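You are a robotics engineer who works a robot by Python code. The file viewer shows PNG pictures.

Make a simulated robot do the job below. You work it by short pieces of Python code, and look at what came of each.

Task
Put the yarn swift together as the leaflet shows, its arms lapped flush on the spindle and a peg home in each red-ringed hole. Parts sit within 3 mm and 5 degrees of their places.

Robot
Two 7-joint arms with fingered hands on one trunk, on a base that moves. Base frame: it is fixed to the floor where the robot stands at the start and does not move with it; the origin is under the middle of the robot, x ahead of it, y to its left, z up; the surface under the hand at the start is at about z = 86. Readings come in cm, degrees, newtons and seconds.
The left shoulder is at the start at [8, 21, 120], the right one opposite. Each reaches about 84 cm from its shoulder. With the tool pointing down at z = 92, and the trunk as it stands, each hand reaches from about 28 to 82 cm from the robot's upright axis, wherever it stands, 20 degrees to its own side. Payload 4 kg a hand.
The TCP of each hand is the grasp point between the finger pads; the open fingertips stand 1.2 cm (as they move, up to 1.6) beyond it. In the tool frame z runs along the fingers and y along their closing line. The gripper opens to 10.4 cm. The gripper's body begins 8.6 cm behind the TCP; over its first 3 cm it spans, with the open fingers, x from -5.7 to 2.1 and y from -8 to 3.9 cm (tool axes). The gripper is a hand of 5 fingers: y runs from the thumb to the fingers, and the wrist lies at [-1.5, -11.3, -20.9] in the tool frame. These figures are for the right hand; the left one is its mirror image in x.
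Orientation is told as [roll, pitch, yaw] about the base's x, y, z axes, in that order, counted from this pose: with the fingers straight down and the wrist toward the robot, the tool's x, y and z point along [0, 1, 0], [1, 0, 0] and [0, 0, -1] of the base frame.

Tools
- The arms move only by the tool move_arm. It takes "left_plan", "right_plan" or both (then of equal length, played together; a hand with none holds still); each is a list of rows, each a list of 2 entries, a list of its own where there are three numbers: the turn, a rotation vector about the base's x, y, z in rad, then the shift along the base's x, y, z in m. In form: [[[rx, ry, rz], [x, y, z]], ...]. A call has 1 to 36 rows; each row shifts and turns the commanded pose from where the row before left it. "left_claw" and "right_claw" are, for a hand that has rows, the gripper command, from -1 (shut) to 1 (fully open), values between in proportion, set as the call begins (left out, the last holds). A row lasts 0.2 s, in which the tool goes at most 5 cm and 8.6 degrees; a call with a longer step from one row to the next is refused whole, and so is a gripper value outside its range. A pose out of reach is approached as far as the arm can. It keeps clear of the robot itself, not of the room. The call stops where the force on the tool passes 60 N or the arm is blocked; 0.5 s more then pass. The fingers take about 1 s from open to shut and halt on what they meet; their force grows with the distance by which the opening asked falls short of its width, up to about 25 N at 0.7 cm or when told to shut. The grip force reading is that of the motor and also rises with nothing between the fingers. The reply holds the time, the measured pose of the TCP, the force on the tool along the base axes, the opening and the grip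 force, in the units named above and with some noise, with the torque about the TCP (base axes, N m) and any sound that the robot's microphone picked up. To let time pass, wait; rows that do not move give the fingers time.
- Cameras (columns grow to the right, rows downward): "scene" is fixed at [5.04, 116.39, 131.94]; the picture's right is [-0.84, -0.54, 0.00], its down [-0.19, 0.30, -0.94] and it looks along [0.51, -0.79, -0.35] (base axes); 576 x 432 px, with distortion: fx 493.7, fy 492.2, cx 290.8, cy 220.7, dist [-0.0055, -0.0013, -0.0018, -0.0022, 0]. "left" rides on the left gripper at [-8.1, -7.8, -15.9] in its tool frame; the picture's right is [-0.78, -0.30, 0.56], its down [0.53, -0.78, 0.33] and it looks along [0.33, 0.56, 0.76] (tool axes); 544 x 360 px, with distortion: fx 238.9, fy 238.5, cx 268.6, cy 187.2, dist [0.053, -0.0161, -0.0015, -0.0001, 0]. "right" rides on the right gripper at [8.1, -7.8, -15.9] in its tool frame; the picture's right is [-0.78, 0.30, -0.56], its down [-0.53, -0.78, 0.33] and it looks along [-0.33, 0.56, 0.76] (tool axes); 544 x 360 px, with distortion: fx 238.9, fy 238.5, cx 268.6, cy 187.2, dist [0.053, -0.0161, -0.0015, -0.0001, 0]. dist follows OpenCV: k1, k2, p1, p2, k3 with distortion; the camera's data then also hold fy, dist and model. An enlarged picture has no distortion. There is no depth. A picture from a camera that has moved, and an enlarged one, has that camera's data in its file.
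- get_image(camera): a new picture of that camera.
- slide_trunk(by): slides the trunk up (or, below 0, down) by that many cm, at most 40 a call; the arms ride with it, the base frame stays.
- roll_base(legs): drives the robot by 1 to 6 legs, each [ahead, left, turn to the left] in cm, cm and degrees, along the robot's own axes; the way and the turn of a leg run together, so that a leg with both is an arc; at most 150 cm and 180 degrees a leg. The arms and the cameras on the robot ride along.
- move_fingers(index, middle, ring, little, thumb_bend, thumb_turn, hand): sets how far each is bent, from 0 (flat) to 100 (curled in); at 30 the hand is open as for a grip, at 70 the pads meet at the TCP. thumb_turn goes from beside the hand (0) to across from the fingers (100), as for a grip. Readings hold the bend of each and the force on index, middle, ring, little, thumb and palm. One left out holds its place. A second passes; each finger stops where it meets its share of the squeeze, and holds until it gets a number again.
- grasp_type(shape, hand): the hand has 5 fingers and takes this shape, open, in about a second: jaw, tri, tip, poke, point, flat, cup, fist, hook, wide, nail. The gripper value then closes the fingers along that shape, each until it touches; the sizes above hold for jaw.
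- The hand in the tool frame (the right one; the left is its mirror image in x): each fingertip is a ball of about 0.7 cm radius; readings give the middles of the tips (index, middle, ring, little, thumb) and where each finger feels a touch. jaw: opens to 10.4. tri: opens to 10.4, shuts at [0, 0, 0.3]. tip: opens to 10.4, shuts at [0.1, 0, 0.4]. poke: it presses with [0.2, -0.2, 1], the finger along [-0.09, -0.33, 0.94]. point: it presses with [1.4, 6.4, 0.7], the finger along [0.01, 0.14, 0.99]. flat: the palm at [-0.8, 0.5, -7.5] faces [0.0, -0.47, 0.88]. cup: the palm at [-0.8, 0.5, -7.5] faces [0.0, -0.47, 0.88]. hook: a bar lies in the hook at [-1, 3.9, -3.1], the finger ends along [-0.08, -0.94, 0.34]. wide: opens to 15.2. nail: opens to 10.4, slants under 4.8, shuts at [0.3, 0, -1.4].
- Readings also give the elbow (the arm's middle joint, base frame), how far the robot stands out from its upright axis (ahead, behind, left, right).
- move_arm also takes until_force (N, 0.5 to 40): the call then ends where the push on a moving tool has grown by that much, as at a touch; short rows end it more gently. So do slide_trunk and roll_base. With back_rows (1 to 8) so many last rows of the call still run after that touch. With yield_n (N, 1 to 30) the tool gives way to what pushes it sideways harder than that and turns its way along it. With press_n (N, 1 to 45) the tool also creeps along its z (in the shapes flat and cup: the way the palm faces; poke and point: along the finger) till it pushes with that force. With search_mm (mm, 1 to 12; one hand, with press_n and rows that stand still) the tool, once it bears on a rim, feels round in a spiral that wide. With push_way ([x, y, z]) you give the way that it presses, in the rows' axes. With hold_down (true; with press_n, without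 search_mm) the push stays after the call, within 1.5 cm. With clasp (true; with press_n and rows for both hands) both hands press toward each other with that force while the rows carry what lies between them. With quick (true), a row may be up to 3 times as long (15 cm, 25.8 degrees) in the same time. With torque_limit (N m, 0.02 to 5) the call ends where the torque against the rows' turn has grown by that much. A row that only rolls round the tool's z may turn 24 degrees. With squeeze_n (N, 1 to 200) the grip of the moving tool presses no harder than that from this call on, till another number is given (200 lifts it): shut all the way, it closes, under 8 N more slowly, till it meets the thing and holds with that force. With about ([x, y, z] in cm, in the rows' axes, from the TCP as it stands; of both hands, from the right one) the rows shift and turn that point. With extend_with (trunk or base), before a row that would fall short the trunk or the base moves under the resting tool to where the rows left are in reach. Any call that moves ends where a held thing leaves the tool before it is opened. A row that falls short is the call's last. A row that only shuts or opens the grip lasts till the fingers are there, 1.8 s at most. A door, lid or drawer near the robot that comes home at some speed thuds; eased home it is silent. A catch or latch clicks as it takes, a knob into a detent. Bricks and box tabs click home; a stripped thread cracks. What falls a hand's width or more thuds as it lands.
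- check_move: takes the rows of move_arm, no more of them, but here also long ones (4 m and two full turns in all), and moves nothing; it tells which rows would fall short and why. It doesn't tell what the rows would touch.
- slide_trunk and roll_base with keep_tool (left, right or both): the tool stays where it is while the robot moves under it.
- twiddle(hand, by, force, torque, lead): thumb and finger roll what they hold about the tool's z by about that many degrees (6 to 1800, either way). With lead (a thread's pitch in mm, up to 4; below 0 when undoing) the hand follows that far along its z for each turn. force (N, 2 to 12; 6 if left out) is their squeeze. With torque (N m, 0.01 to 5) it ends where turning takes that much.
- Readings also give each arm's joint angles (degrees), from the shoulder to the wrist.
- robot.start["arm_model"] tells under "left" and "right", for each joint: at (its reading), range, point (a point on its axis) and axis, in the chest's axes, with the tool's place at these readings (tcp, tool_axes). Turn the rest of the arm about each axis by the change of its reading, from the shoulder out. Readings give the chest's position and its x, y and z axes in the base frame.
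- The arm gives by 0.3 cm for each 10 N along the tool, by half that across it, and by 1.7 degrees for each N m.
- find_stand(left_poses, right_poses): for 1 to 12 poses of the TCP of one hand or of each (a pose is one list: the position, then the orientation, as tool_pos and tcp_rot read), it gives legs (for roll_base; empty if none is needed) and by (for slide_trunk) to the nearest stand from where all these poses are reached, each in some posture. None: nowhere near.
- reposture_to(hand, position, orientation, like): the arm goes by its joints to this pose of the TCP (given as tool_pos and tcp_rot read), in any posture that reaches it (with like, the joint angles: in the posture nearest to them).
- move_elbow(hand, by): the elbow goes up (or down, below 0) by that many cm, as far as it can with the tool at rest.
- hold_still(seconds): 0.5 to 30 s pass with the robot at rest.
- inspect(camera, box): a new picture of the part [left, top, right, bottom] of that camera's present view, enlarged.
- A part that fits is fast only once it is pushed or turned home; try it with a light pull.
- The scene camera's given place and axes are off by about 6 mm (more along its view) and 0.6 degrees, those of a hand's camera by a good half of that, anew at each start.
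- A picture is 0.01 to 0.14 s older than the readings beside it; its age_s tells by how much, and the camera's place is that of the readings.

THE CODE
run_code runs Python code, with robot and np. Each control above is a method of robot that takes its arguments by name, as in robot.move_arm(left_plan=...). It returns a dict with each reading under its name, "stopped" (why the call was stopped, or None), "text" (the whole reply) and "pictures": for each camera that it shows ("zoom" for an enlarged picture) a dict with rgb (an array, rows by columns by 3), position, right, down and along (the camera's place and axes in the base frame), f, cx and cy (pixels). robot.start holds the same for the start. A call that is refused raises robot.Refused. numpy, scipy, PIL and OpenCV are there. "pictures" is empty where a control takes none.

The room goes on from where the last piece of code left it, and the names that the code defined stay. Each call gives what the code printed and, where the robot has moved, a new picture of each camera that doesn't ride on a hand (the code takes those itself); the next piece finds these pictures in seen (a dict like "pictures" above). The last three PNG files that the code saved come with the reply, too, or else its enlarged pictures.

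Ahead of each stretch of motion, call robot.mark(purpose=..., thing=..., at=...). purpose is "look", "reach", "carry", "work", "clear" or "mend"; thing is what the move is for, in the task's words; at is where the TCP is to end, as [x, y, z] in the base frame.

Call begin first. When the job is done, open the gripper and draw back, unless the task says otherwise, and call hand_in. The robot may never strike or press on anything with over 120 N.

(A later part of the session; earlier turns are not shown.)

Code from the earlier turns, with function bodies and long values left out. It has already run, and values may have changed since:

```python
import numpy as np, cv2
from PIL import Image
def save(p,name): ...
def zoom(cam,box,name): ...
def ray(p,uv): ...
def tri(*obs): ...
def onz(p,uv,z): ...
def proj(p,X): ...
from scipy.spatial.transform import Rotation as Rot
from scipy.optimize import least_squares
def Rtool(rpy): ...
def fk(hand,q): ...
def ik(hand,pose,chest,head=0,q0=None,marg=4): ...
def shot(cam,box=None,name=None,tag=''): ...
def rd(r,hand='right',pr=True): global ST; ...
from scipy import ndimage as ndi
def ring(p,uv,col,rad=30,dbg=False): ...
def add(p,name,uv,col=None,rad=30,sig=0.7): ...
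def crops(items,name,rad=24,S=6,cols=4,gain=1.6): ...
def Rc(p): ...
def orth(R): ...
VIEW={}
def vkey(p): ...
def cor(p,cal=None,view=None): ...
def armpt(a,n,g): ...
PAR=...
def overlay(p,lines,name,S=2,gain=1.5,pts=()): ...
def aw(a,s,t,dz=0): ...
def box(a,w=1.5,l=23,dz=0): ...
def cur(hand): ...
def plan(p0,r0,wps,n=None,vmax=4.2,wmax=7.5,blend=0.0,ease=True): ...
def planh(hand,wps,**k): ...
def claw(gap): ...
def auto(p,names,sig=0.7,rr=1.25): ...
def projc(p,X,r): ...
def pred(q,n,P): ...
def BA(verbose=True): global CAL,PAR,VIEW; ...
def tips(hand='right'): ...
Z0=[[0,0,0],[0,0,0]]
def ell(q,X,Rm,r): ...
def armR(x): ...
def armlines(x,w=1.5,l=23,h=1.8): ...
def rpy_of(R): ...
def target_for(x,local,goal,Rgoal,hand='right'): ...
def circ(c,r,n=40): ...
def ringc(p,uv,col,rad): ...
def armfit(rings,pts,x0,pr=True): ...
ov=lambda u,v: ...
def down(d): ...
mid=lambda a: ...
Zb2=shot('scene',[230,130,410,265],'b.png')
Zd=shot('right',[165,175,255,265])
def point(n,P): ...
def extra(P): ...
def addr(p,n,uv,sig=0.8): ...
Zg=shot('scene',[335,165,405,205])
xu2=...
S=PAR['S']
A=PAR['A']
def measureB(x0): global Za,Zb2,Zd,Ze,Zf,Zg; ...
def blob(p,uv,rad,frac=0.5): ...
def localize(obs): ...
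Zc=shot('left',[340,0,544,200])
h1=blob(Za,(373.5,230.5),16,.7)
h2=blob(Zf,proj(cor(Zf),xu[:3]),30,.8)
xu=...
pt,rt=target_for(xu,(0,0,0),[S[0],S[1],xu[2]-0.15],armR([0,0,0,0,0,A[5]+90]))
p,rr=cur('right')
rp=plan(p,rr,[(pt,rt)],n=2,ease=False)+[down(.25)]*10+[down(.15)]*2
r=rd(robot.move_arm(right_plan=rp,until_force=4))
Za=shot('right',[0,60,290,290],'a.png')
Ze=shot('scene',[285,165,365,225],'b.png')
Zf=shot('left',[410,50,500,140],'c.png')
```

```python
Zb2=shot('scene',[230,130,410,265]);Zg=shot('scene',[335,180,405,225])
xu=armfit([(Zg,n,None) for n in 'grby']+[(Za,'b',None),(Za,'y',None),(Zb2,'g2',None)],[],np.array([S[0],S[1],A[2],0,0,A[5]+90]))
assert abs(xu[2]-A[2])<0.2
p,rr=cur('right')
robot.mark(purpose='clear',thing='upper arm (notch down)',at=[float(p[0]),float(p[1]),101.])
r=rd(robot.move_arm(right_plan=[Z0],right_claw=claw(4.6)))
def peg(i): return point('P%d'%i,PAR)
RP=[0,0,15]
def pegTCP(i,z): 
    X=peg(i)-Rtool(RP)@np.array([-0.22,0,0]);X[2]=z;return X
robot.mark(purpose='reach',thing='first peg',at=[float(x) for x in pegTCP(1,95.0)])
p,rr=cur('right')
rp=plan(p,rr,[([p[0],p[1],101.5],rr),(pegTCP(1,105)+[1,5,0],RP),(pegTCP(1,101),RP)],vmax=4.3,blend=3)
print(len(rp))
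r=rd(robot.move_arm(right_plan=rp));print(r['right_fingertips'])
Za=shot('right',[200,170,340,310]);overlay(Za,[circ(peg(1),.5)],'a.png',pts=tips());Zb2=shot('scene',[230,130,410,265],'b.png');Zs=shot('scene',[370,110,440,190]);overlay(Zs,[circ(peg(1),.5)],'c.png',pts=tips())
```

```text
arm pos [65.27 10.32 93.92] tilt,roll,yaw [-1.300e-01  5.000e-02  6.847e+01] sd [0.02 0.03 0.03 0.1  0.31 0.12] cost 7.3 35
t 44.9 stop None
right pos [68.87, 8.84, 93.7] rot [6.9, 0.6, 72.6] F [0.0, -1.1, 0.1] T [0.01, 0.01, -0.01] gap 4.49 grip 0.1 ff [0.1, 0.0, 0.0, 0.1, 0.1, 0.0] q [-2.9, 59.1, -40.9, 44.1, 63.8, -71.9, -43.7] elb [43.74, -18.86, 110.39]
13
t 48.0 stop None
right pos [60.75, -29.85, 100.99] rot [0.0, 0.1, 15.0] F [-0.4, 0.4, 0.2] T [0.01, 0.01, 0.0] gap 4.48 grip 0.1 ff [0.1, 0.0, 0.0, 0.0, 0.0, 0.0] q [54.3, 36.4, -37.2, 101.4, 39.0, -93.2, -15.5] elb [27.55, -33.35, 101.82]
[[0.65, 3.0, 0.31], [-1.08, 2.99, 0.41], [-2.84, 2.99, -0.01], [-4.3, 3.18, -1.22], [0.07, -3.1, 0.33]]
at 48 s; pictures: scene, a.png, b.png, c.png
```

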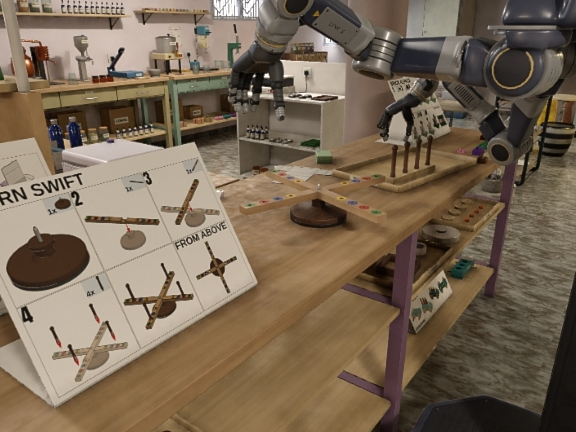

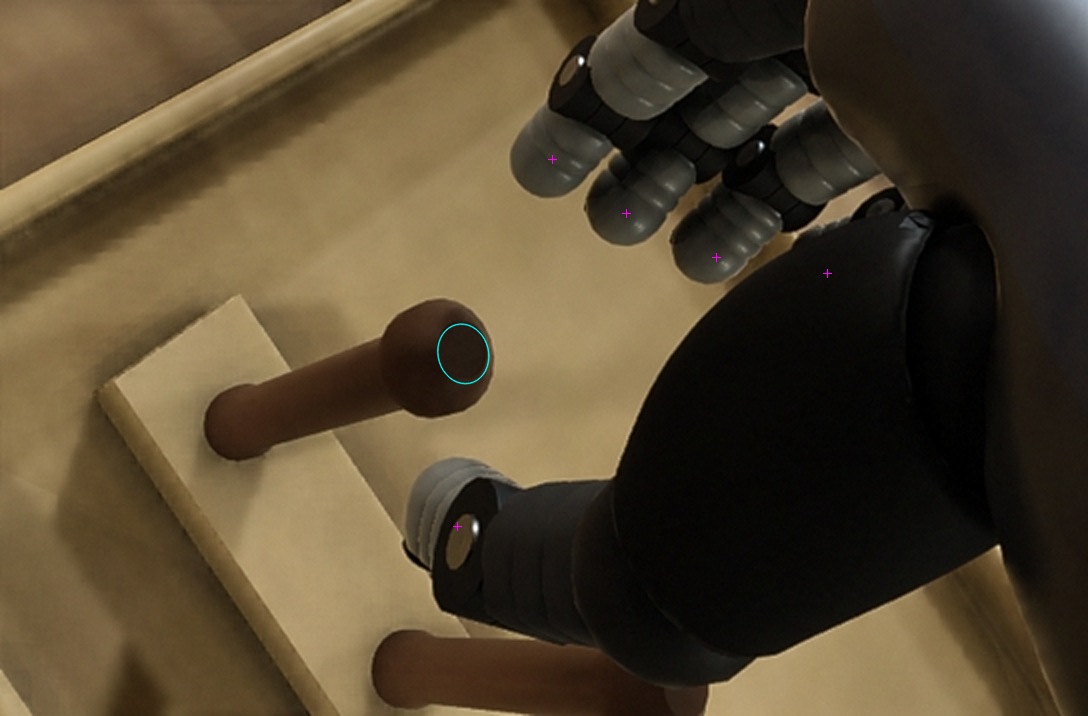

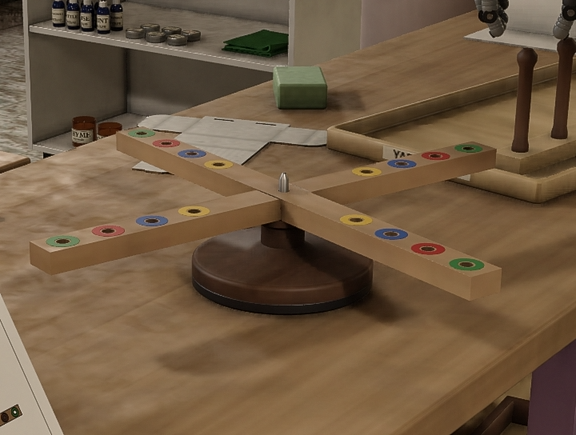

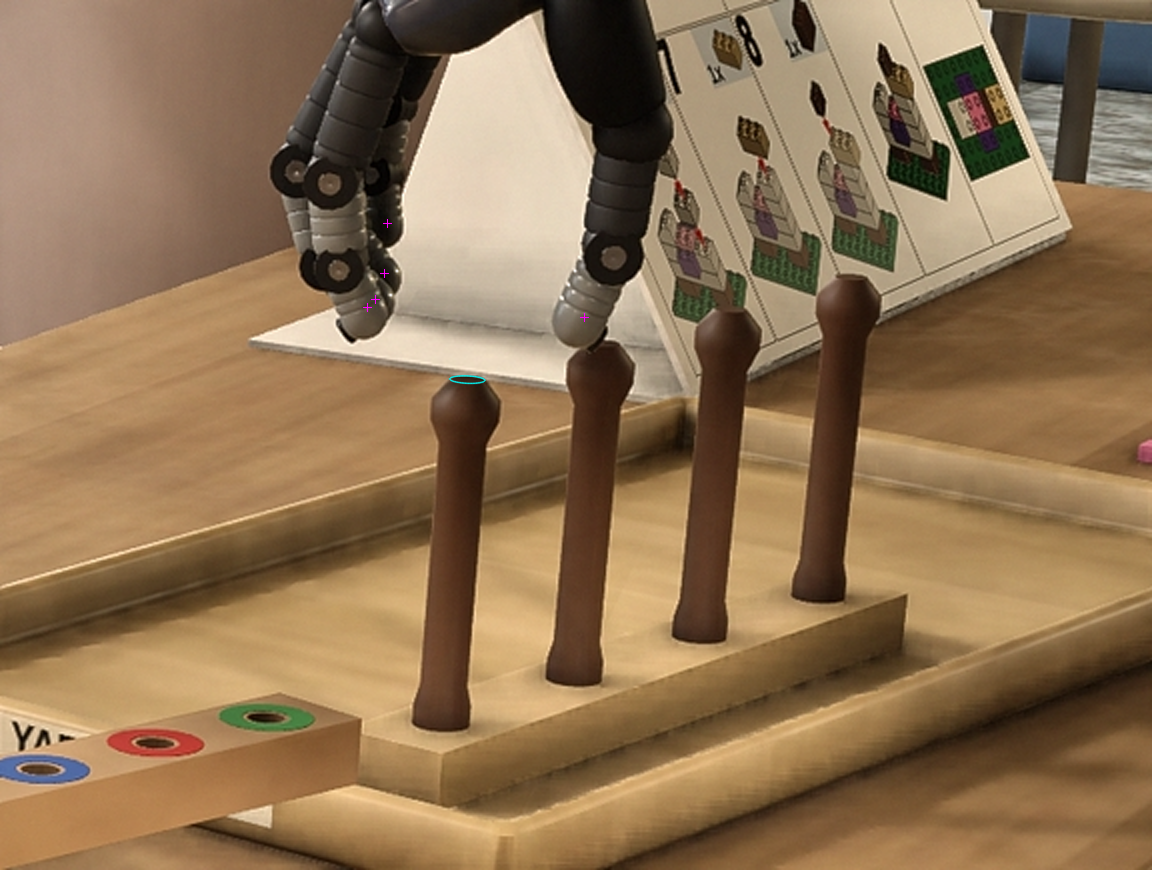

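```python
def pegTCP(i,z): 
    X=peg(i)-Rtool(RP)@np.array([-0.22,0.1,0]);X[2]=z;return X
def crossfit(pics,pr=True):
    global A,B
    ra=[(p,n,None) for p,ns in pics for n in ns[0]];rb=[(p,n,None) for p,ns in pics for n in ns[1]]
    A=armfit(ra,[],A,pr);B=armfit(rb,[],B,pr)
B=np.array([S[0],S[1],A[2],0,0,A[5]+90])
ALL=['g','r','b','y','g2','r2','b2','y2']
Zc=shot('left',[340,0,544,200])
crossfit([(Zb2,(ALL,ALL)),(Zc,(['g','r','b','y'],['g2','r2','b2']))])
p,rr=cur('right')
rp=plan(p,rr,[(pegTCP(1,95.0),RP)],n=5)
r=rd(robot.move_arm(right_plan=rp))
r=rd(robot.move_arm(right_plan=[Z0],right_claw=-1,squeeze_n=15));print(r['right_fingertips'],r.get('right_touch'))
Za=shot('right',[200,170,340,310]);overlay(Za,[circ(peg(1),.5)],'a.png',pts=tips());Zs=shot('scene',[370,110,440,190]);overlay(Zs,[circ(peg(1),.5)],'c.png',pts=tips())
```

```text
arm pos [65.41 10.09 93.86] tilt,roll,yaw [ 1.000e-02 -1.000e+00 -2.105e+01] sd [0.03 0.04 0.03 0.09 0.62 0.12] cost 10.6 60
arm pos [65.36 10.16 93.88] tilt,roll,yaw [-0.16  0.66 68.02] sd [0.06 0.1  0.05 0.09 0.67 0.12] cost 71.2 55
  off scene b2 [ -1.1  15.8 -32.1  -2.4 -28.3]
t 50.1 stop None
right pos [60.7, -29.5, 95.0] rot [-0.1, 0.2, 15.0] F [-0.2, -0.1, -0.5] T [0.02, 0.01, 0.0] gap 4.48 grip 0.0 ff [0.0, 0.1, 0.0, 0.0, 0.1, 0.0] q [55.8, 27.6, -39.4, 98.6, 34.2, -85.0, -21.6] elb [25.16, -30.14, 99.88]
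t 52.4 stop None
right pos [60.7, -29.49, 94.98] rot [-0.1, 0.2, 15.0] F [-0.5, 0.3, -0.4] T [0.07, -0.04, -0.02] gap 0.17 grip 15.0 ff [0.0, 7.7, 0.0, 0.1, 12.5, 0.0] q [55.8, 27.6, -39.4, 98.6, 34.2, -85.0, -21.7] elb [25.16, -30.14, 99.88]
[[0.51, -0.05, 0.29], [-1.06, 1.02, 0.47], [-2.86, 0.05, 0.05], [-4.2, 0.23, -1.29], [0.13, -0.97, 0.19]] [None, [-1.03, 0.57, 0.34], None, None, [-0.04, -0.45, 0.15]]
at 52 s; pictures: scene, a.png, c.png
```

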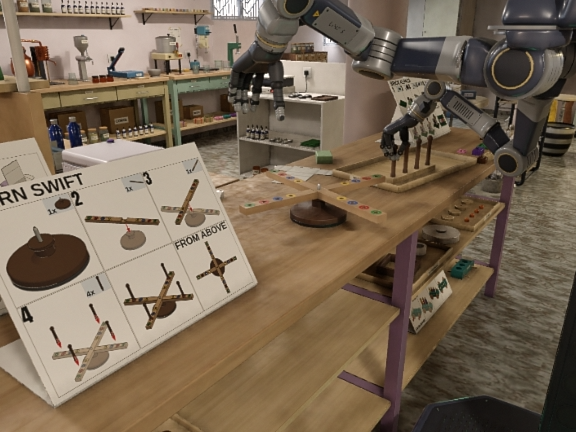

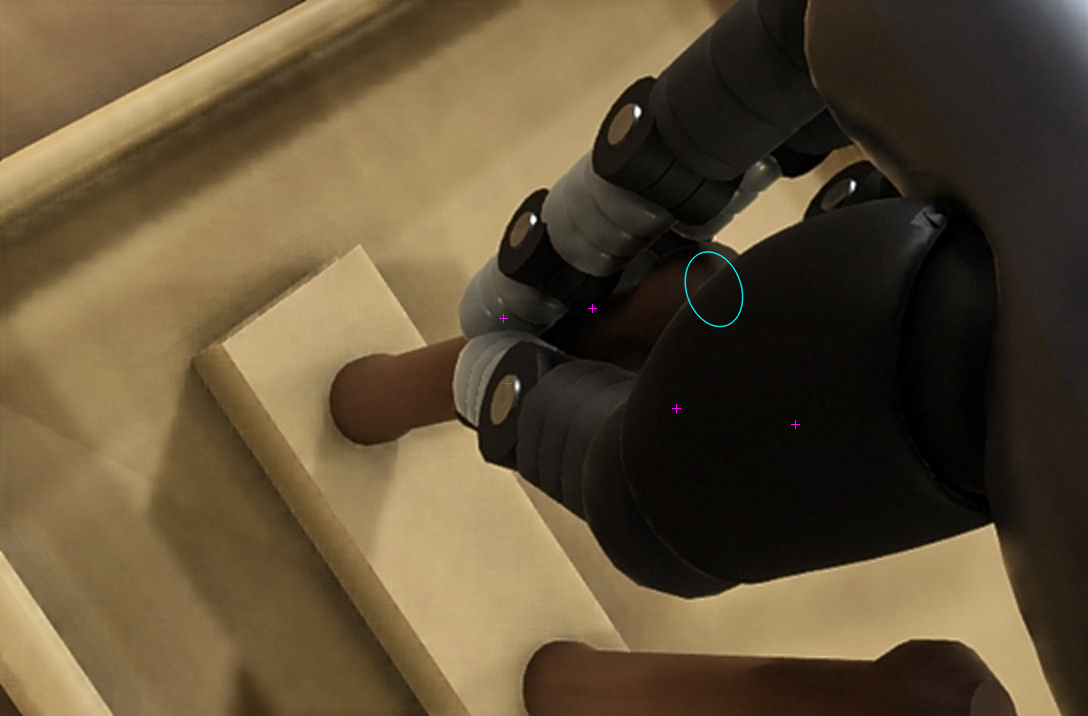

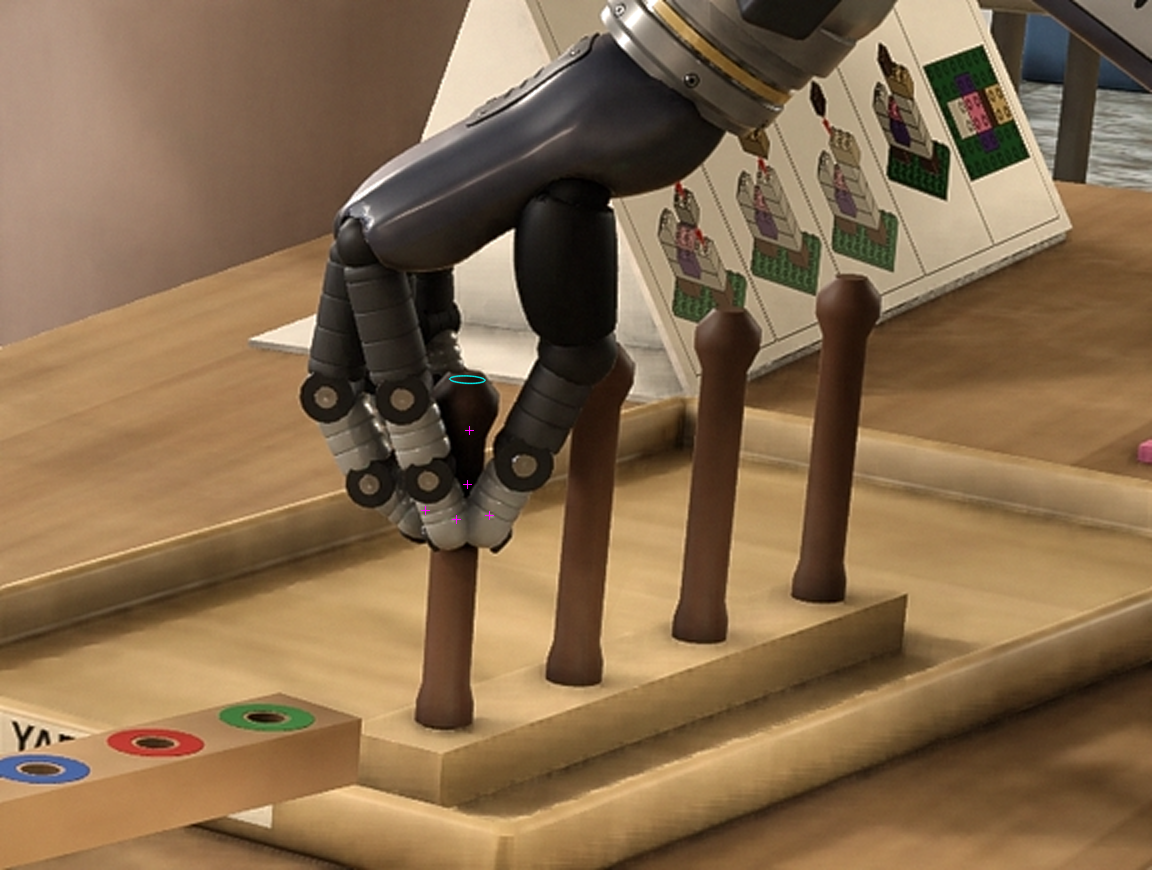

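```python
robot.mark(purpose='mend',thing='first peg',at=[float(x) for x in pegTCP(1,95.0)])
r=rd(robot.move_arm(right_plan=[Z0],right_claw=claw(2.6)));print(r['right_fingertips'],r.get('right_touch'))
def pegsil(X,top=0,L=10.0):
    X=np.array(X,float);return [circ(X,.5),circ(X-[0,0,L],.8),circ(X-[0,0,4],.72)]
Za=shot('right',[200,170,340,310]);overlay(Za,pegsil(peg(1)),'a.png',pts=tips());Zs=shot('scene',[370,110,440,190]);overlay(Zs,pegsil(peg(1)),'c.png',pts=tips())
p,rr=cur('right');print(Rtool(rr).T@(peg(1)-p))
```

```text
t 53.8 stop None
right pos [60.7, -29.49, 94.98] rot [-0.1, 0.2, 15.0] F [0.3, 0.0, -0.4] T [0.0, -0.03, 0.02] gap 2.52 grip 0.1 ff [0.0, 0.1, 0.0, 0.0, 0.0, 0.1] q [55.8, 27.6, -39.4, 98.6, 34.2, -85.0, -21.7] elb [25.16, -30.14, 99.88]
[[0.61, 2.08, 0.4], [-1.1, 2.12, 0.4], [-2.81, 2.06, 0.02], [-4.28, 2.27, -1.14], [0.02, -2.06, 0.32]] None
[-0.36573581  0.01169259 -3.64844552]
at 54 s; pictures: scene, a.png, c.png
```

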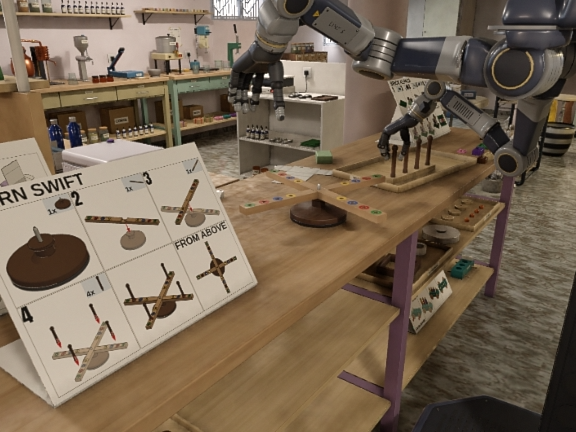

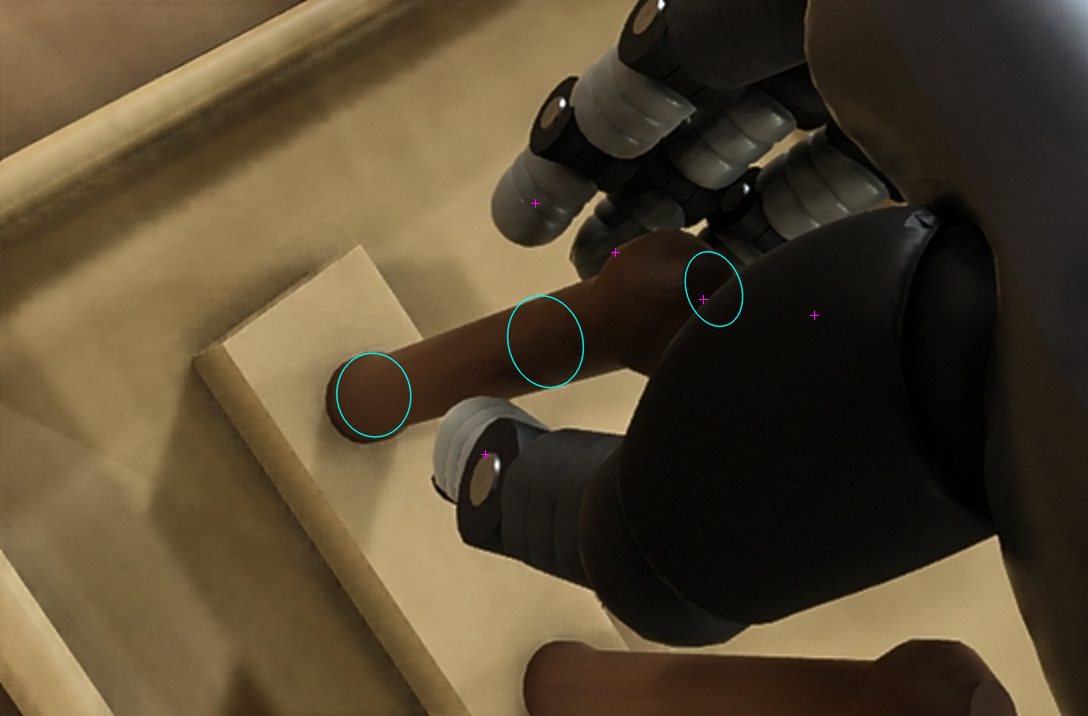

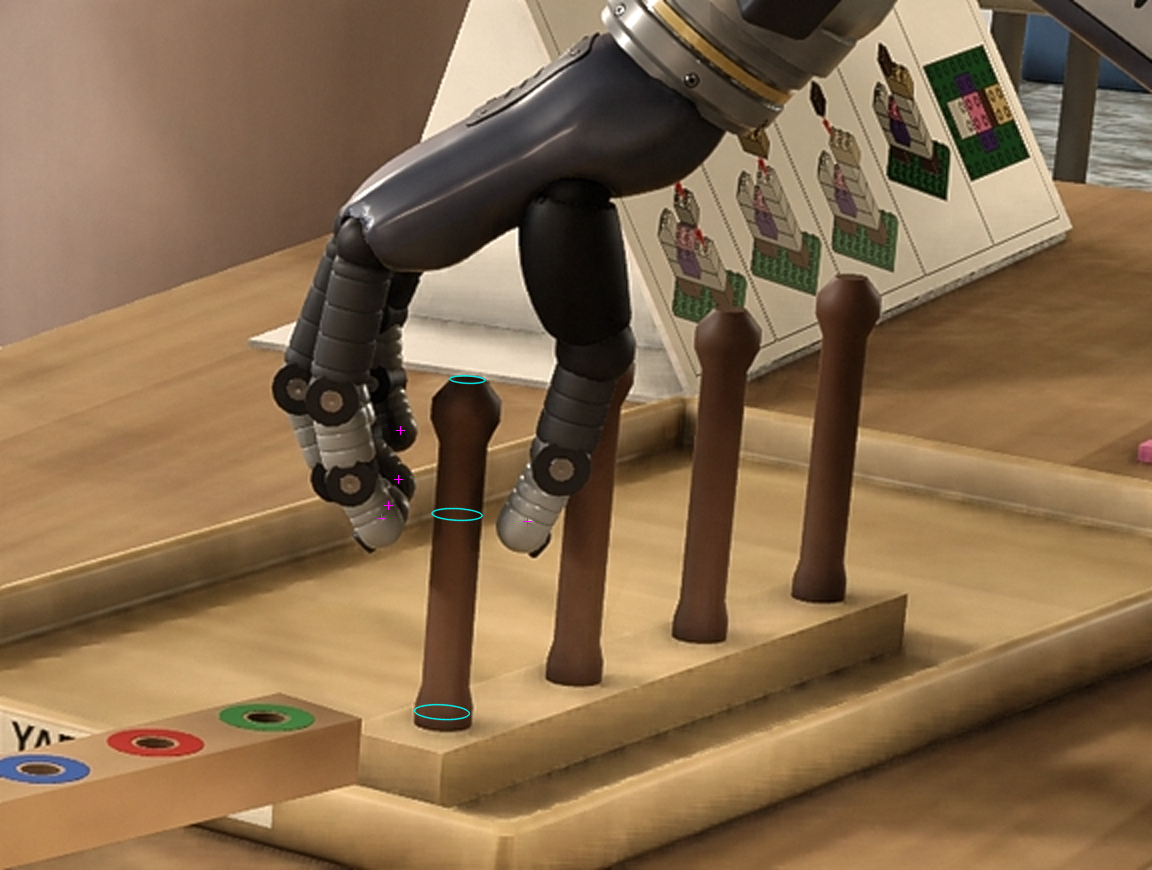

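```python
def tshift(d,hand='right'):
    p,rr=cur(hand);return [[0,0,0],[float(x) for x in Rtool(rr)@np.array(d)/100]]
r=rd(robot.move_arm(right_plan=[tshift([-0.27,-0.08,0])]))
r=rd(robot.move_arm(right_plan=[Z0],right_claw=claw(0.65),squeeze_n=200));print(r['right_fingertips'],r.get('right_touch'),r['right_bend'])
Za=shot('right',[200,170,340,310]);overlay(Za,pegsil(peg(1),L=10.3),'a.png',pts=tips());Zs=shot('scene',[370,110,440,190]);overlay(Zs,pegsil(peg(1),L=10.3),'c.png',pts=tips())
p,rr=cur('right');print(Rtool(rr).T@(peg(1)-p))
```

```text
t 54.7 stop None
right pos [60.8, -29.64, 94.98] rot [0.0, 0.2, 15.0] F [0.4, -0.1, -0.4] T [-0.04, 0.0, 0.04] gap 2.54 grip 0.0 ff [0.1, 0.1, 0.0, 0.1, 0.0, 0.1] q [55.8, 27.9, -39.2, 98.2, 34.5, -85.0, -21.8] elb [24.81, -30.16, 99.9]
t 56.0 stop None
right pos [60.77, -29.65, 95.0] rot [-0.1, 0.2, 15.0] F [0.2, 0.6, -0.2] T [0.0, 0.01, -0.01] gap 0.95 grip 7.5 ff [3.7, 2.0, 0.1, 0.1, 4.1, 0.0] q [55.9, 27.9, -39.2, 98.3, 34.5, -85.1, -21.8] elb [24.81, -30.16, 99.9]
[[0.65, 0.9, 0.4], [-1.12, 0.99, 0.26], [-2.84, 0.59, 0.04], [-4.3, 0.7, -1.22], [0.0, -1.16, 0.2]] [[0.15, 0.63, 0.42], [-0.66, 0.56, 0.3], None, None, [-0.08, -0.61, 0.19]] [69.0, 68.0, 70.0, 71.0, 66.0, 100.0]
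[-0.19303554 -0.0144412  -3.62865557]
at 56 s; pictures: scene, a.png, c.png
```

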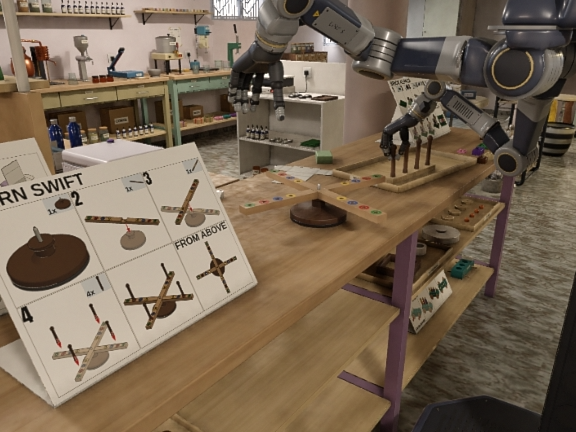

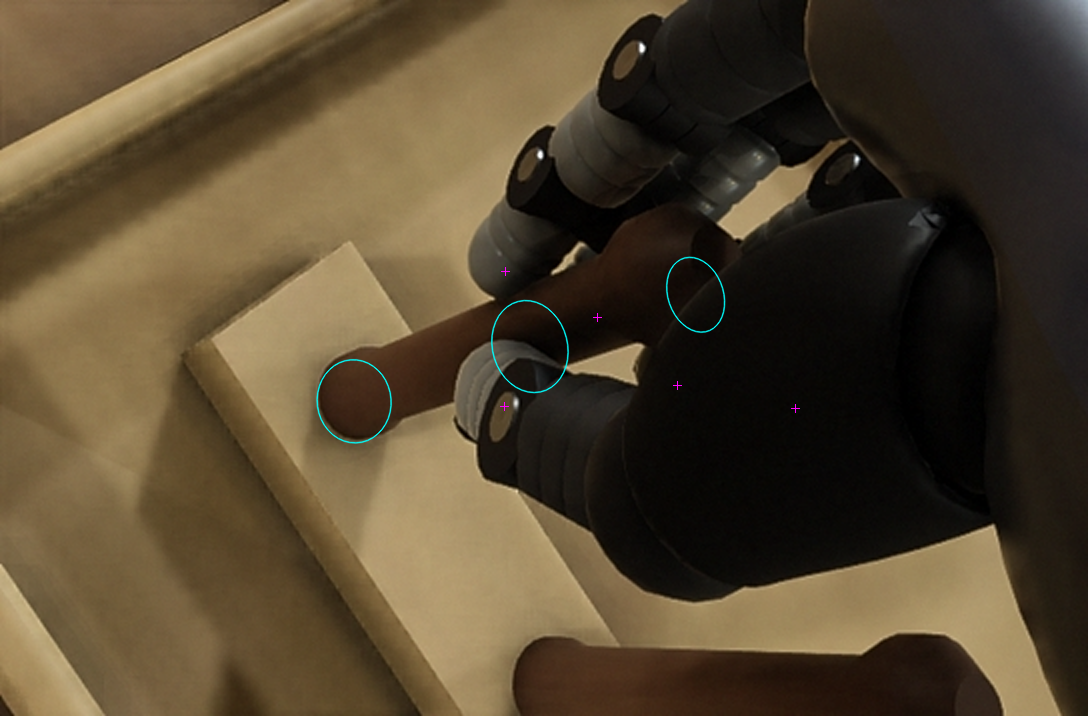

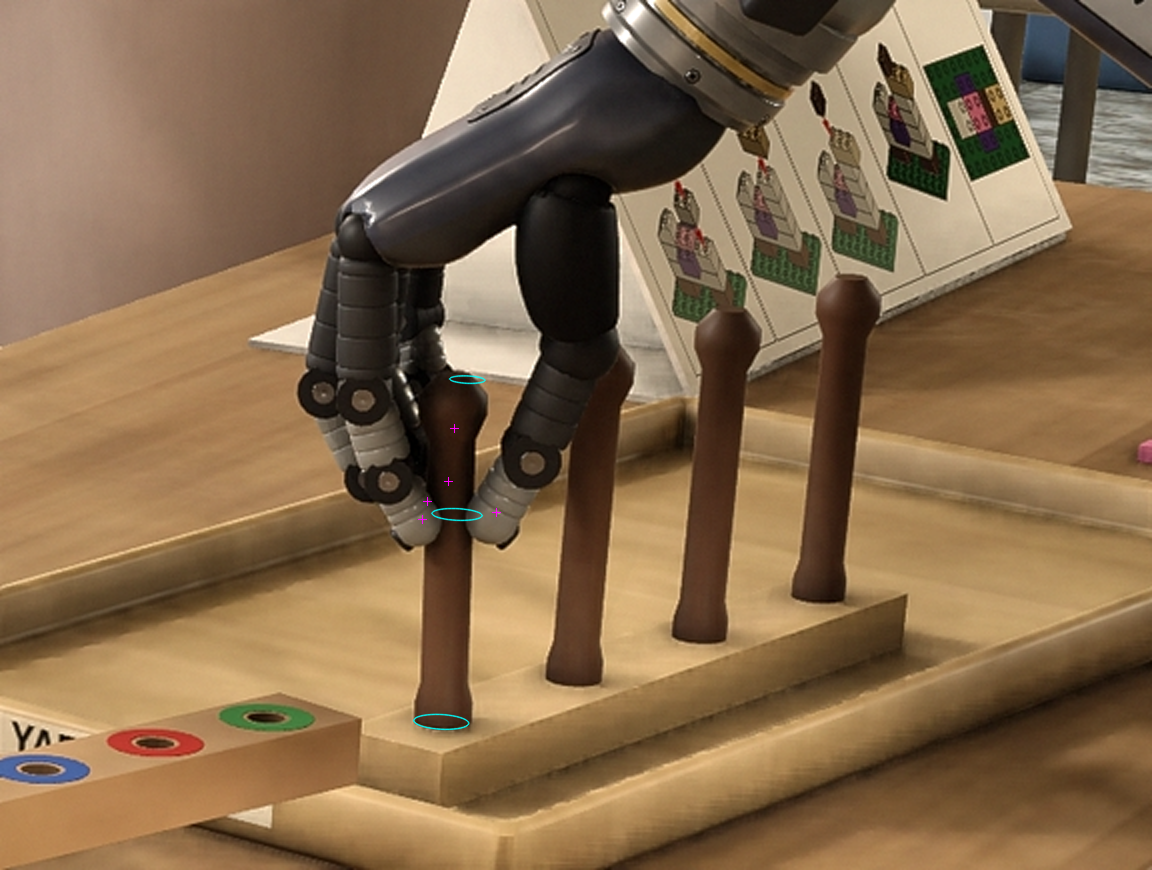

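```python
robot.mark(purpose='carry',thing='first peg',at=[81.3,4.,100.5])
p,rr=cur('right')
r=rd(robot.move_arm(right_plan=[down(-.5),down(-.8),down(-1.0),down(-1.4),down(-1.3),down(-1.0)]));print(r['right_fingertips'],r.get('right_touch'))
Za=shot('right',[200,170,340,310],'a.png');Zs=shot('scene',[370,100,440,180]);overlay(Zs,pegsil(peg(1)+[0,0,6],L=10.3),'c.png',pts=tips())
overlay(Za,pegsil(peg(1)+[0,0,6],L=10.3),'a.png',pts=tips())
```

```text
t 57.6 stop None
right pos [60.69, -29.53, 101.08] rot [-0.1, 0.2, 15.0] F [0.2, -0.2, -0.5] T [0.0, 0.0, 0.01] gap 0.81 grip 5.0 ff [2.9, 1.9, 0.0, 0.1, 3.2, 0.0] q [53.9, 36.5, -37.3, 101.8, 38.9, -93.5, -15.0] elb [27.53, -33.17, 102.09]
[[0.65, 0.9, 0.4], [-1.12, 0.99, 0.26], [-2.76, 0.58, 0.13], [-4.3, 0.7, -1.22], [0.0, -1.16, 0.2]] [[0.24, 0.48, 0.37], [-0.67, 0.6, 0.29], None, None, [-0.18, -0.62, 0.33]]
at 58 s; pictures: scene, c.png, a.png
```

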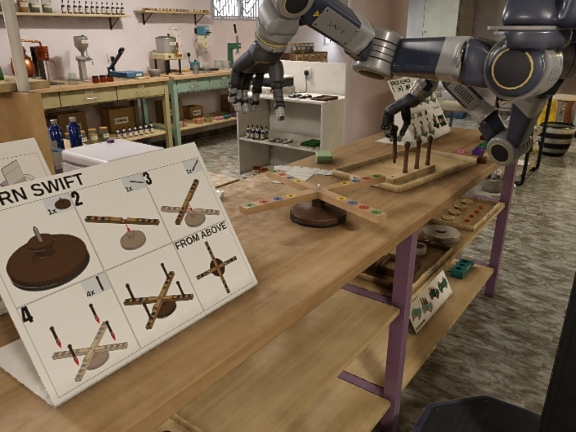

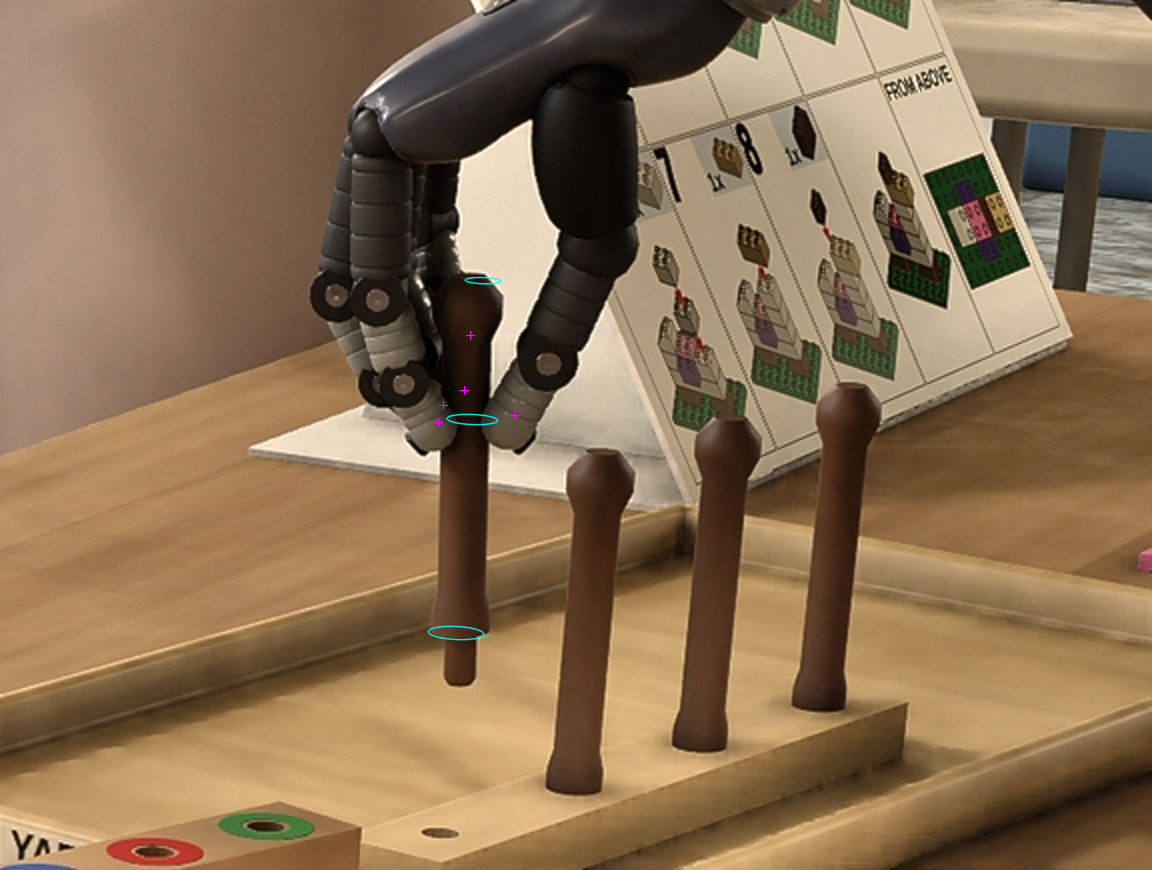

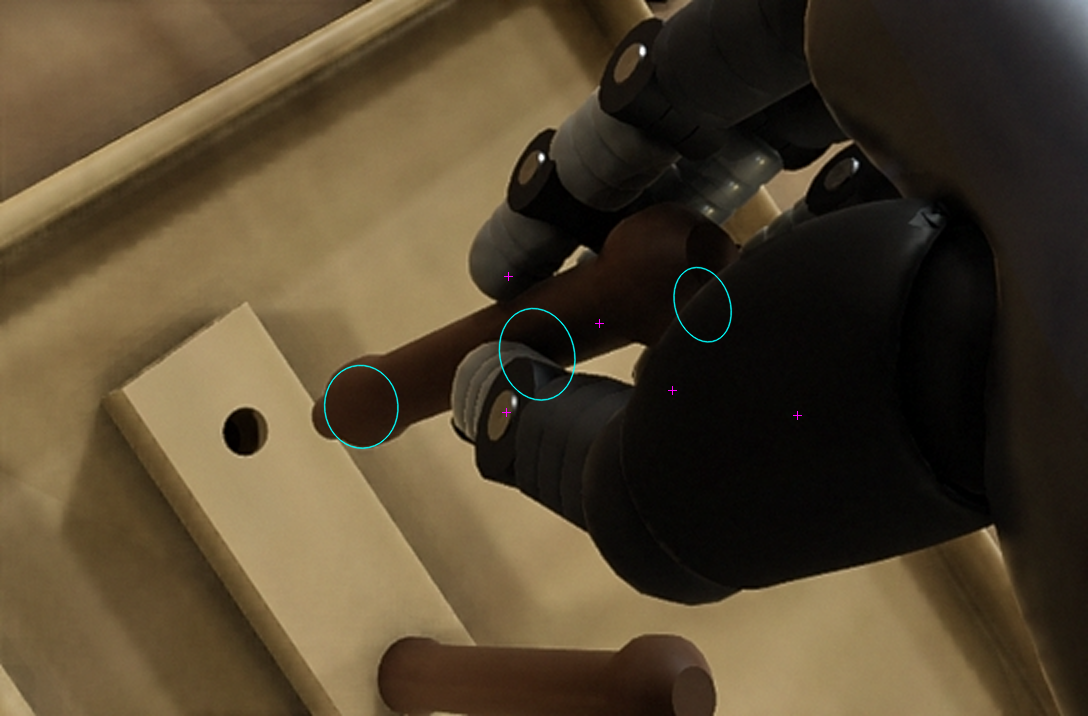

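```python
PROF=np.array([(-1.5,.38),(-1.42,.44),(-0.001,.44),(0,.79),(0.6,.79),(1.2,.68),(8.1,.70),(8.7,.86),(9.3,.96),(9.7,.86),(10.3,.5)])
def pegR(x): return Rot.from_rotvec(np.radians([x[3],x[4],0])).as_matrix()   # x: shoulder centre, lean about base x, y
def limb(q,x,h,side):
    a=pegR(x)[:,2];C=x[:3]+a*h;v=C-q['position'];n=np.cross(v,a);n/=np.linalg.norm(n)
    return C+side*n*np.interp(h,PROF[:,0],PROF[:,1]),C
def endpt(q,x,h,r,sgn):
    a=pegR(x)[:,2];C=x[:3]+a*h;v=q['position']-C;w=v-a*(v@a);w/=np.linalg.norm(w)
    return C+sgn*w*r,C+a*0
def pegfit(views,x0,pr=True,srch=(0.45,0.2,0.1)):
    """views: (pic, heights for both limbs, use tip end)"""
    x=np.array(x0,float)
    for sr in srch:
        meas=[]
        for p,hs,tip in views:
            q=cor(p);im=ndi.gaussian_filter(np.log(np.asarray(p['rgb']).astype(float)[...,1]+8),0.8)
            items=[('l',h,s) for h in hs for s in(-1,1)]+([('e',0,0)]*3 if tip else [])
            for k,h,s in items:
                if k=='l':
                    X,C=limb(q,x,h,s);uv=proj(q,X);n=uv-proj(q,C)
                else:
                    X,C=endpt(q,x,-1.48,.40,1);uv=proj(q,X);n=proj(q,x[:3]-1.5*pegR(x)[:,2])-proj(q,x[:3])
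                n=n/np.linalg.norm(n);sc=q['f']/((X-q['position'])@q['along'])
                t=np.arange(-sr*sc-1,sr*sc+1,0.25);pts=uv[None]+t[:,None]*n
                if pts.min()<1 or pts[:,0].max()>im.shape[1]-2 or pts[:,1].max()>im.shape[0]-2: continue
                g=np.gradient(ndi.map_coordinates(im,[pts[:,1],pts[:,0]],order=3))*4
                i=np.argmax(g)
                if g[i]<0.03 or i==0 or i==len(g)-1: continue
                meas.append((q,k,h,s,pts[i],n,sc))
        def f(x):
            r=[]
            for q,k,h,s,m,n,sc in meas:
                X=limb(q,x,h,s)[0] if k=='l' else endpt(q,x,-1.48,.40,1)[0]
                r.append((proj(q,X)-m)@n/sc/0.03)
            return np.r_[r,(x[:3]-x0[:3])/1.0,(x[3:]-x0[3:])/5]
        s=least_squares(f,x,loss='cauchy',f_scale=1.5 if sr<0.3 else 4);x=s.x
    sd=np.sqrt(np.diag(np.linalg.pinv(s.jac.T@s.jac)))
    if pr: print('peg shoulder',x[:3].round(2),'lean',x[3:].round(1),'tip',(x[:3]-1.5*pegR(x)[:,2]).round(2),'sd',sd.round(2),'n',len(meas),'bad',int((np.abs(s.fun[:-5])>3).sum()))
    return x
def peglines(p,x):
    q=cor(p);R=pegR(x)
    L=[[limb(q,x,h,s)[0] for h in PROF[:,0]] for s in(-1,1)]
    for h,r in[(-1.5,.38),(0,.79),(10.3,.5)]: L.append([x[:3]+R@[r*np.cos(t),r*np.sin(t),h] for t in np.linspace(0,2*np.pi,30)])
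    return L
HS=[-1.2,-0.9,-0.6,0.3,1.5,2,2.5,3,3.5,4,4.5];HR=[0.3,1.6,2.0,2.4,2.8,3.2,7.6,8.0,9.2]
xp=pegfit([(Zs,HS+[7.6,8,9.3],True),(Za,HR,True)],np.r_[peg(1)+[0,0,6-10.3],0,0])
overlay(Zs,peglines(Zs,xp),'c.png');overlay(Za,peglines(Za,xp),'a.png')
p,rr=cur('right');print(Rtool(rr).T@(xp[:3]-p),Rtool(rr).T@pegR(xp)[:,2])
```

```text
peg shoulder [ 60.61 -29.66  94.37] lean [-1.1  2.9] tip [ 60.53 -29.69  92.87] sd [0.02 0.03 0.02 0.36 0.22] n 48 bad 1
[-0.09505946 -0.09113633  6.70817669] [ 0.00357556  0.0511879  -0.99868264]
at 58 s; pictures: c.png, a.png
```

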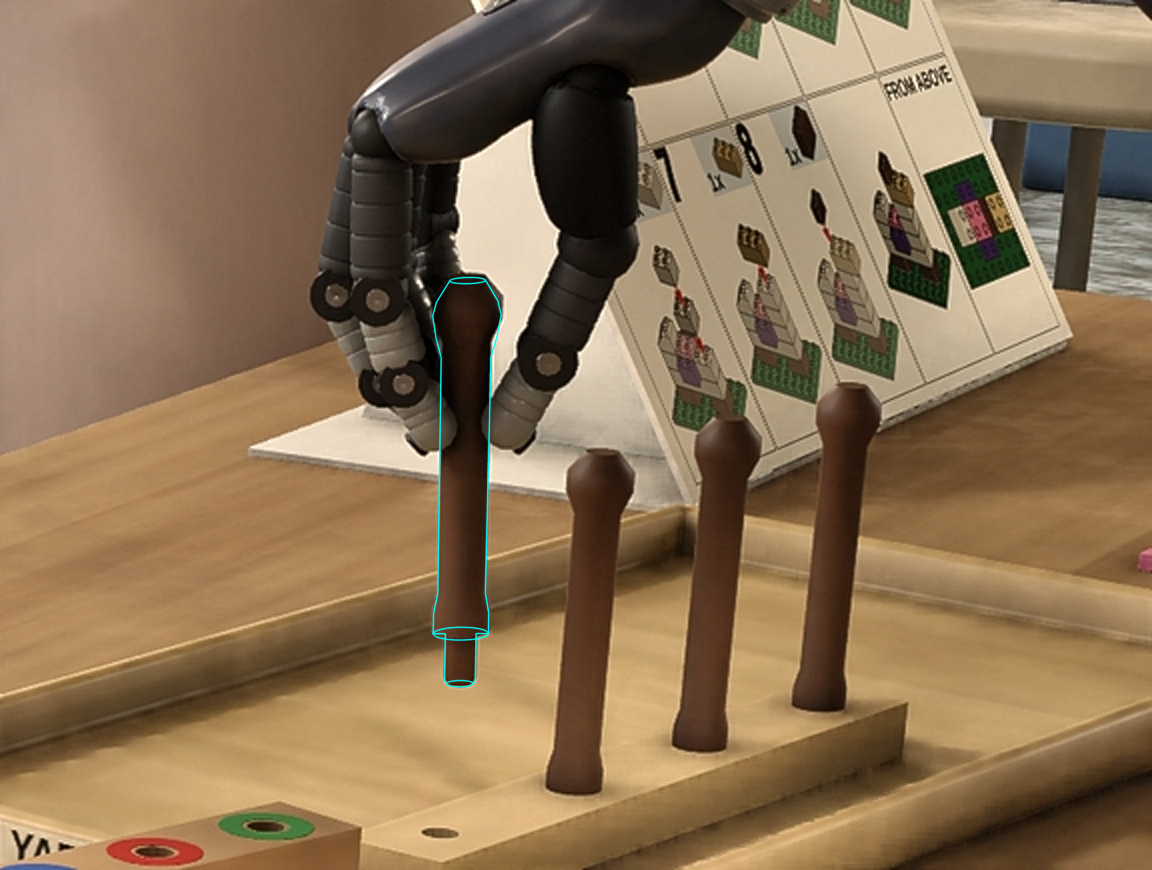

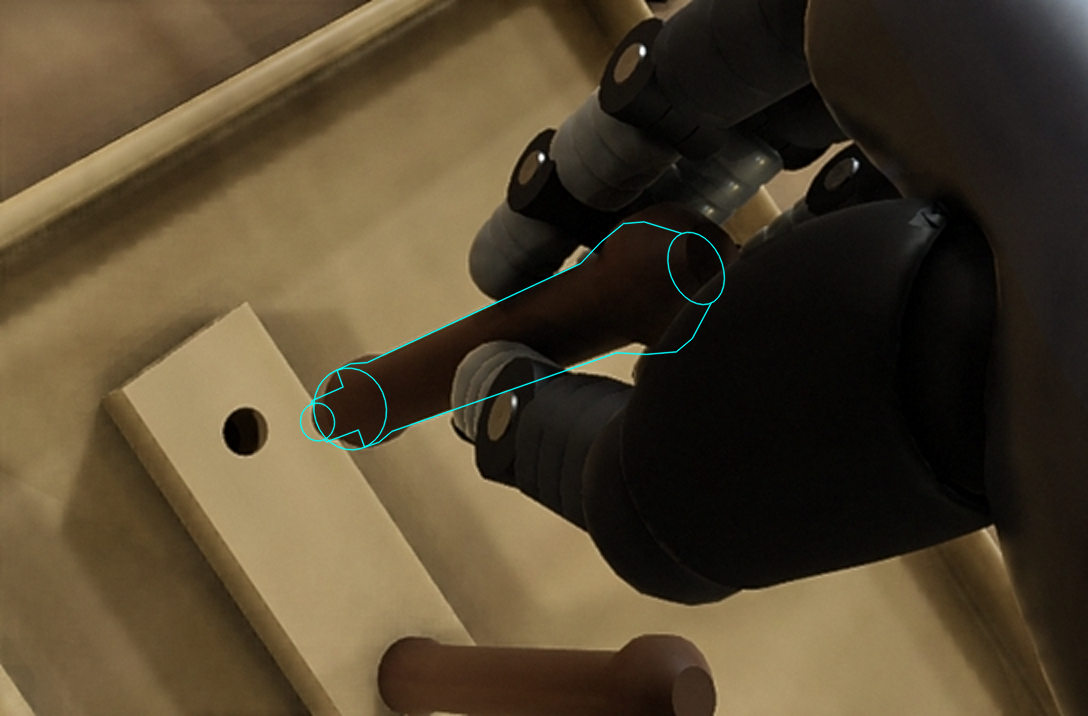

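```python
from scipy.spatial import cKDTree
PROF=np.array([(-1.5,.38),(-1.42,.44),(-0.001,.44),(0,.79),(0.6,.79),(1.2,.68),(8.1,.70),(8.7,.86),(9.35,.96),(9.75,.86),(10.35,.5)])
_h=np.unique(np.r_[PROF[:,0],np.arange(-1.5,10.35,0.1)]);_t=np.linspace(0,2*np.pi,72,endpoint=False)
SURF=np.array([[[np.interp(h,PROF[:,0],PROF[:,1])*np.cos(t),np.interp(h,PROF[:,0],PROF[:,1])*np.sin(t),h] for t in _t] for h in _h])
def projN(q,X):
    c=(X-q['position'])@Rc(q);return np.stack([q['f']*c[...,0]/c[...,2]+q['cx'],q['f']*c[...,1]/c[...,2]+q['cy']],-1)
def silh(q,x,step=0.15):
    uv=projN(q,x[:3]+SURF@pegR(x).T);S=4;o=uv.reshape(-1,2).min(0)-3;w=((uv-o)*S)
    m=np.zeros((int(w[...,1].max())+14,int(w[...,0].max())+14),np.uint8)
    for i in range(len(_h)-1): cv2.fillConvexPoly(m,cv2.convexHull(np.round(w[i:i+2].reshape(-1,2)).astype(np.int32)),1)
    c=max(cv2.findContours(m,cv2.RETR_EXTERNAL,cv2.CHAIN_APPROX_NONE)[0],key=len)[:,0].astype(float)
    cs=ndi.gaussian_filter1d(c,5,axis=0,mode='wrap');tg=np.roll(cs,-1,0)-np.roll(cs,1,0);n=np.c_[tg[:,1],-tg[:,0]];n/=np.linalg.norm(n,axis=1)[:,None]
    t=np.round(c[0]+4*n[0]).astype(int)
    if m[t[1],t[0]]: n=-n
    sc=q['f']/((x[:3]-q['position'])@q['along']);k=max(3,int(step*sc*S))
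    idx=cKDTree(w.reshape(-1,2)).query(c[::k])[1]
    return SURF.reshape(-1,3)[idx],n[::k],c/S+o
def pegfit(views,x0,pr=True,srch=(0.5,0.3,0.15,0.1)):
    x=np.array(x0,float);x0=np.array(x0,float);ims=[]
    for p,wins in views:
        a=np.log(np.asarray(p['rgb']).astype(float)+8);ims.append(ndi.gaussian_filter(a[...,1]-1.0*np.clip(a[...,0]-a[...,1],0,0.55),0.8))
    for sr in srch:
        meas=[]
        for (p,wins),im in zip(views,ims):
            q=cor(p);L,Nn,_=silh(q,x);X=x[:3]+L@pegR(x).T;uv=projN(q,X);keep=[];M=[];SC=[]
            for j in range(len(L)):
                if not any(a<=L[j,2]<=b for a,b in wins): continue
                sc=q['f']/((X[j]-q['position'])@q['along']);t=np.arange(-sr*sc-1,sr*sc+1,0.25);pts=uv[j][None]+t[:,None]*Nn[j]
                if pts.min()<1 or pts[:,0].max()>im.shape[1]-2 or pts[:,1].max()>im.shape[0]-2: continue
                g=np.gradient(ndi.map_coordinates(im,[pts[:,1],pts[:,0]],order=1))*4;g=ndi.gaussian_filter1d(g,2);i=np.argmax(g)
                if g[i]<0.04 or i==0 or i==len(g)-1: continue
                keep.append(j);M.append(pts[i]);SC.append(sc)
            if keep: meas.append((q,L[keep],Nn[keep],np.array(M),np.array(SC)))
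        def f(x):
            r=[((projN(q,x[:3]+L@pegR(x).T)-M)*Nn).sum(1)/SC/0.03 for q,L,Nn,M,SC in meas]
            return np.r_[np.concatenate(r),(x[:3]-x0[:3])/1.0,(x[3:]-x0[3:])/5]
        s=least_squares(f,x,loss='cauchy',f_scale=1.5 if sr<0.25 else 5);x=s.x
    sd=np.sqrt(np.diag(np.linalg.pinv(s.jac.T@s.jac)))
    if pr: print('peg shoulder',x[:3].round(2),'lean',x[3:].round(1),'tip',(x[:3]-1.5*pegR(x)[:,2]).round(2),'sd',sd.round(2),'n',[len(m[1]) for m in meas],'bad',int((np.abs(s.fun[:-5])>3).sum()))
    return x
def pegdraw(items,name,S=2,pts=()):
    tiles=[]
    for p,x in items:
        q=cor(p);im=cv2.resize(np.clip(np.asarray(p['rgb'])*1.6,0,255).astype(np.uint8),None,fx=S,fy=S,interpolation=cv2.INTER_CUBIC)
        c=silh(q,x)[2];cv2.polylines(im,[np.round(((c+.5)*S-.5)*16).astype(np.int32)],True,(0,255,255),1,cv2.LINE_AA,4)
        for X in pts:
            uv=(proj(q,X)+.5)*S-.5;cv2.drawMarker(im,(int(round(uv[0])),int(round(uv[1]))),(255,0,255),cv2.MARKER_CROSS,9,1)
        x0=int(np.clip(c[:,0].mean()*S-290,0,im.shape[1]-580));im=im[:,x0:x0+580]
        tiles.append(cv2.copyMakeBorder(im,0,435*S-im.shape[0],0,0,cv2.BORDER_CONSTANT))
    Image.fromarray(np.hstack(tiles)).save(name)
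WS=[(-1.6,4.8),(7.5,10.4)];WR=[(-1.6,3.4),(7.2,9.7)]
xp=pegfit([(Zs,WS),(Za,WR)],xp)
pegdraw([(Zs,xp),(Za,xp)],'a.png')
p,rr=cur('right');print(Rtool(rr).T@(xp[:3]-p),Rtool(rr).T@pegR(xp)[:,2])
```

```text
peg shoulder [ 60.65 -29.75  94.5 ] lean [-3.4  1.8] tip [ 60.61 -29.84  93.  ] sd [0.01 0.01 0.01 0.17 0.11] n [127, 54] bad 16
[-0.18690778 -0.06822529  6.58178457] [ 0.04781269  0.0428731  -0.99793579]
at 58 s; pictures: a.png
```

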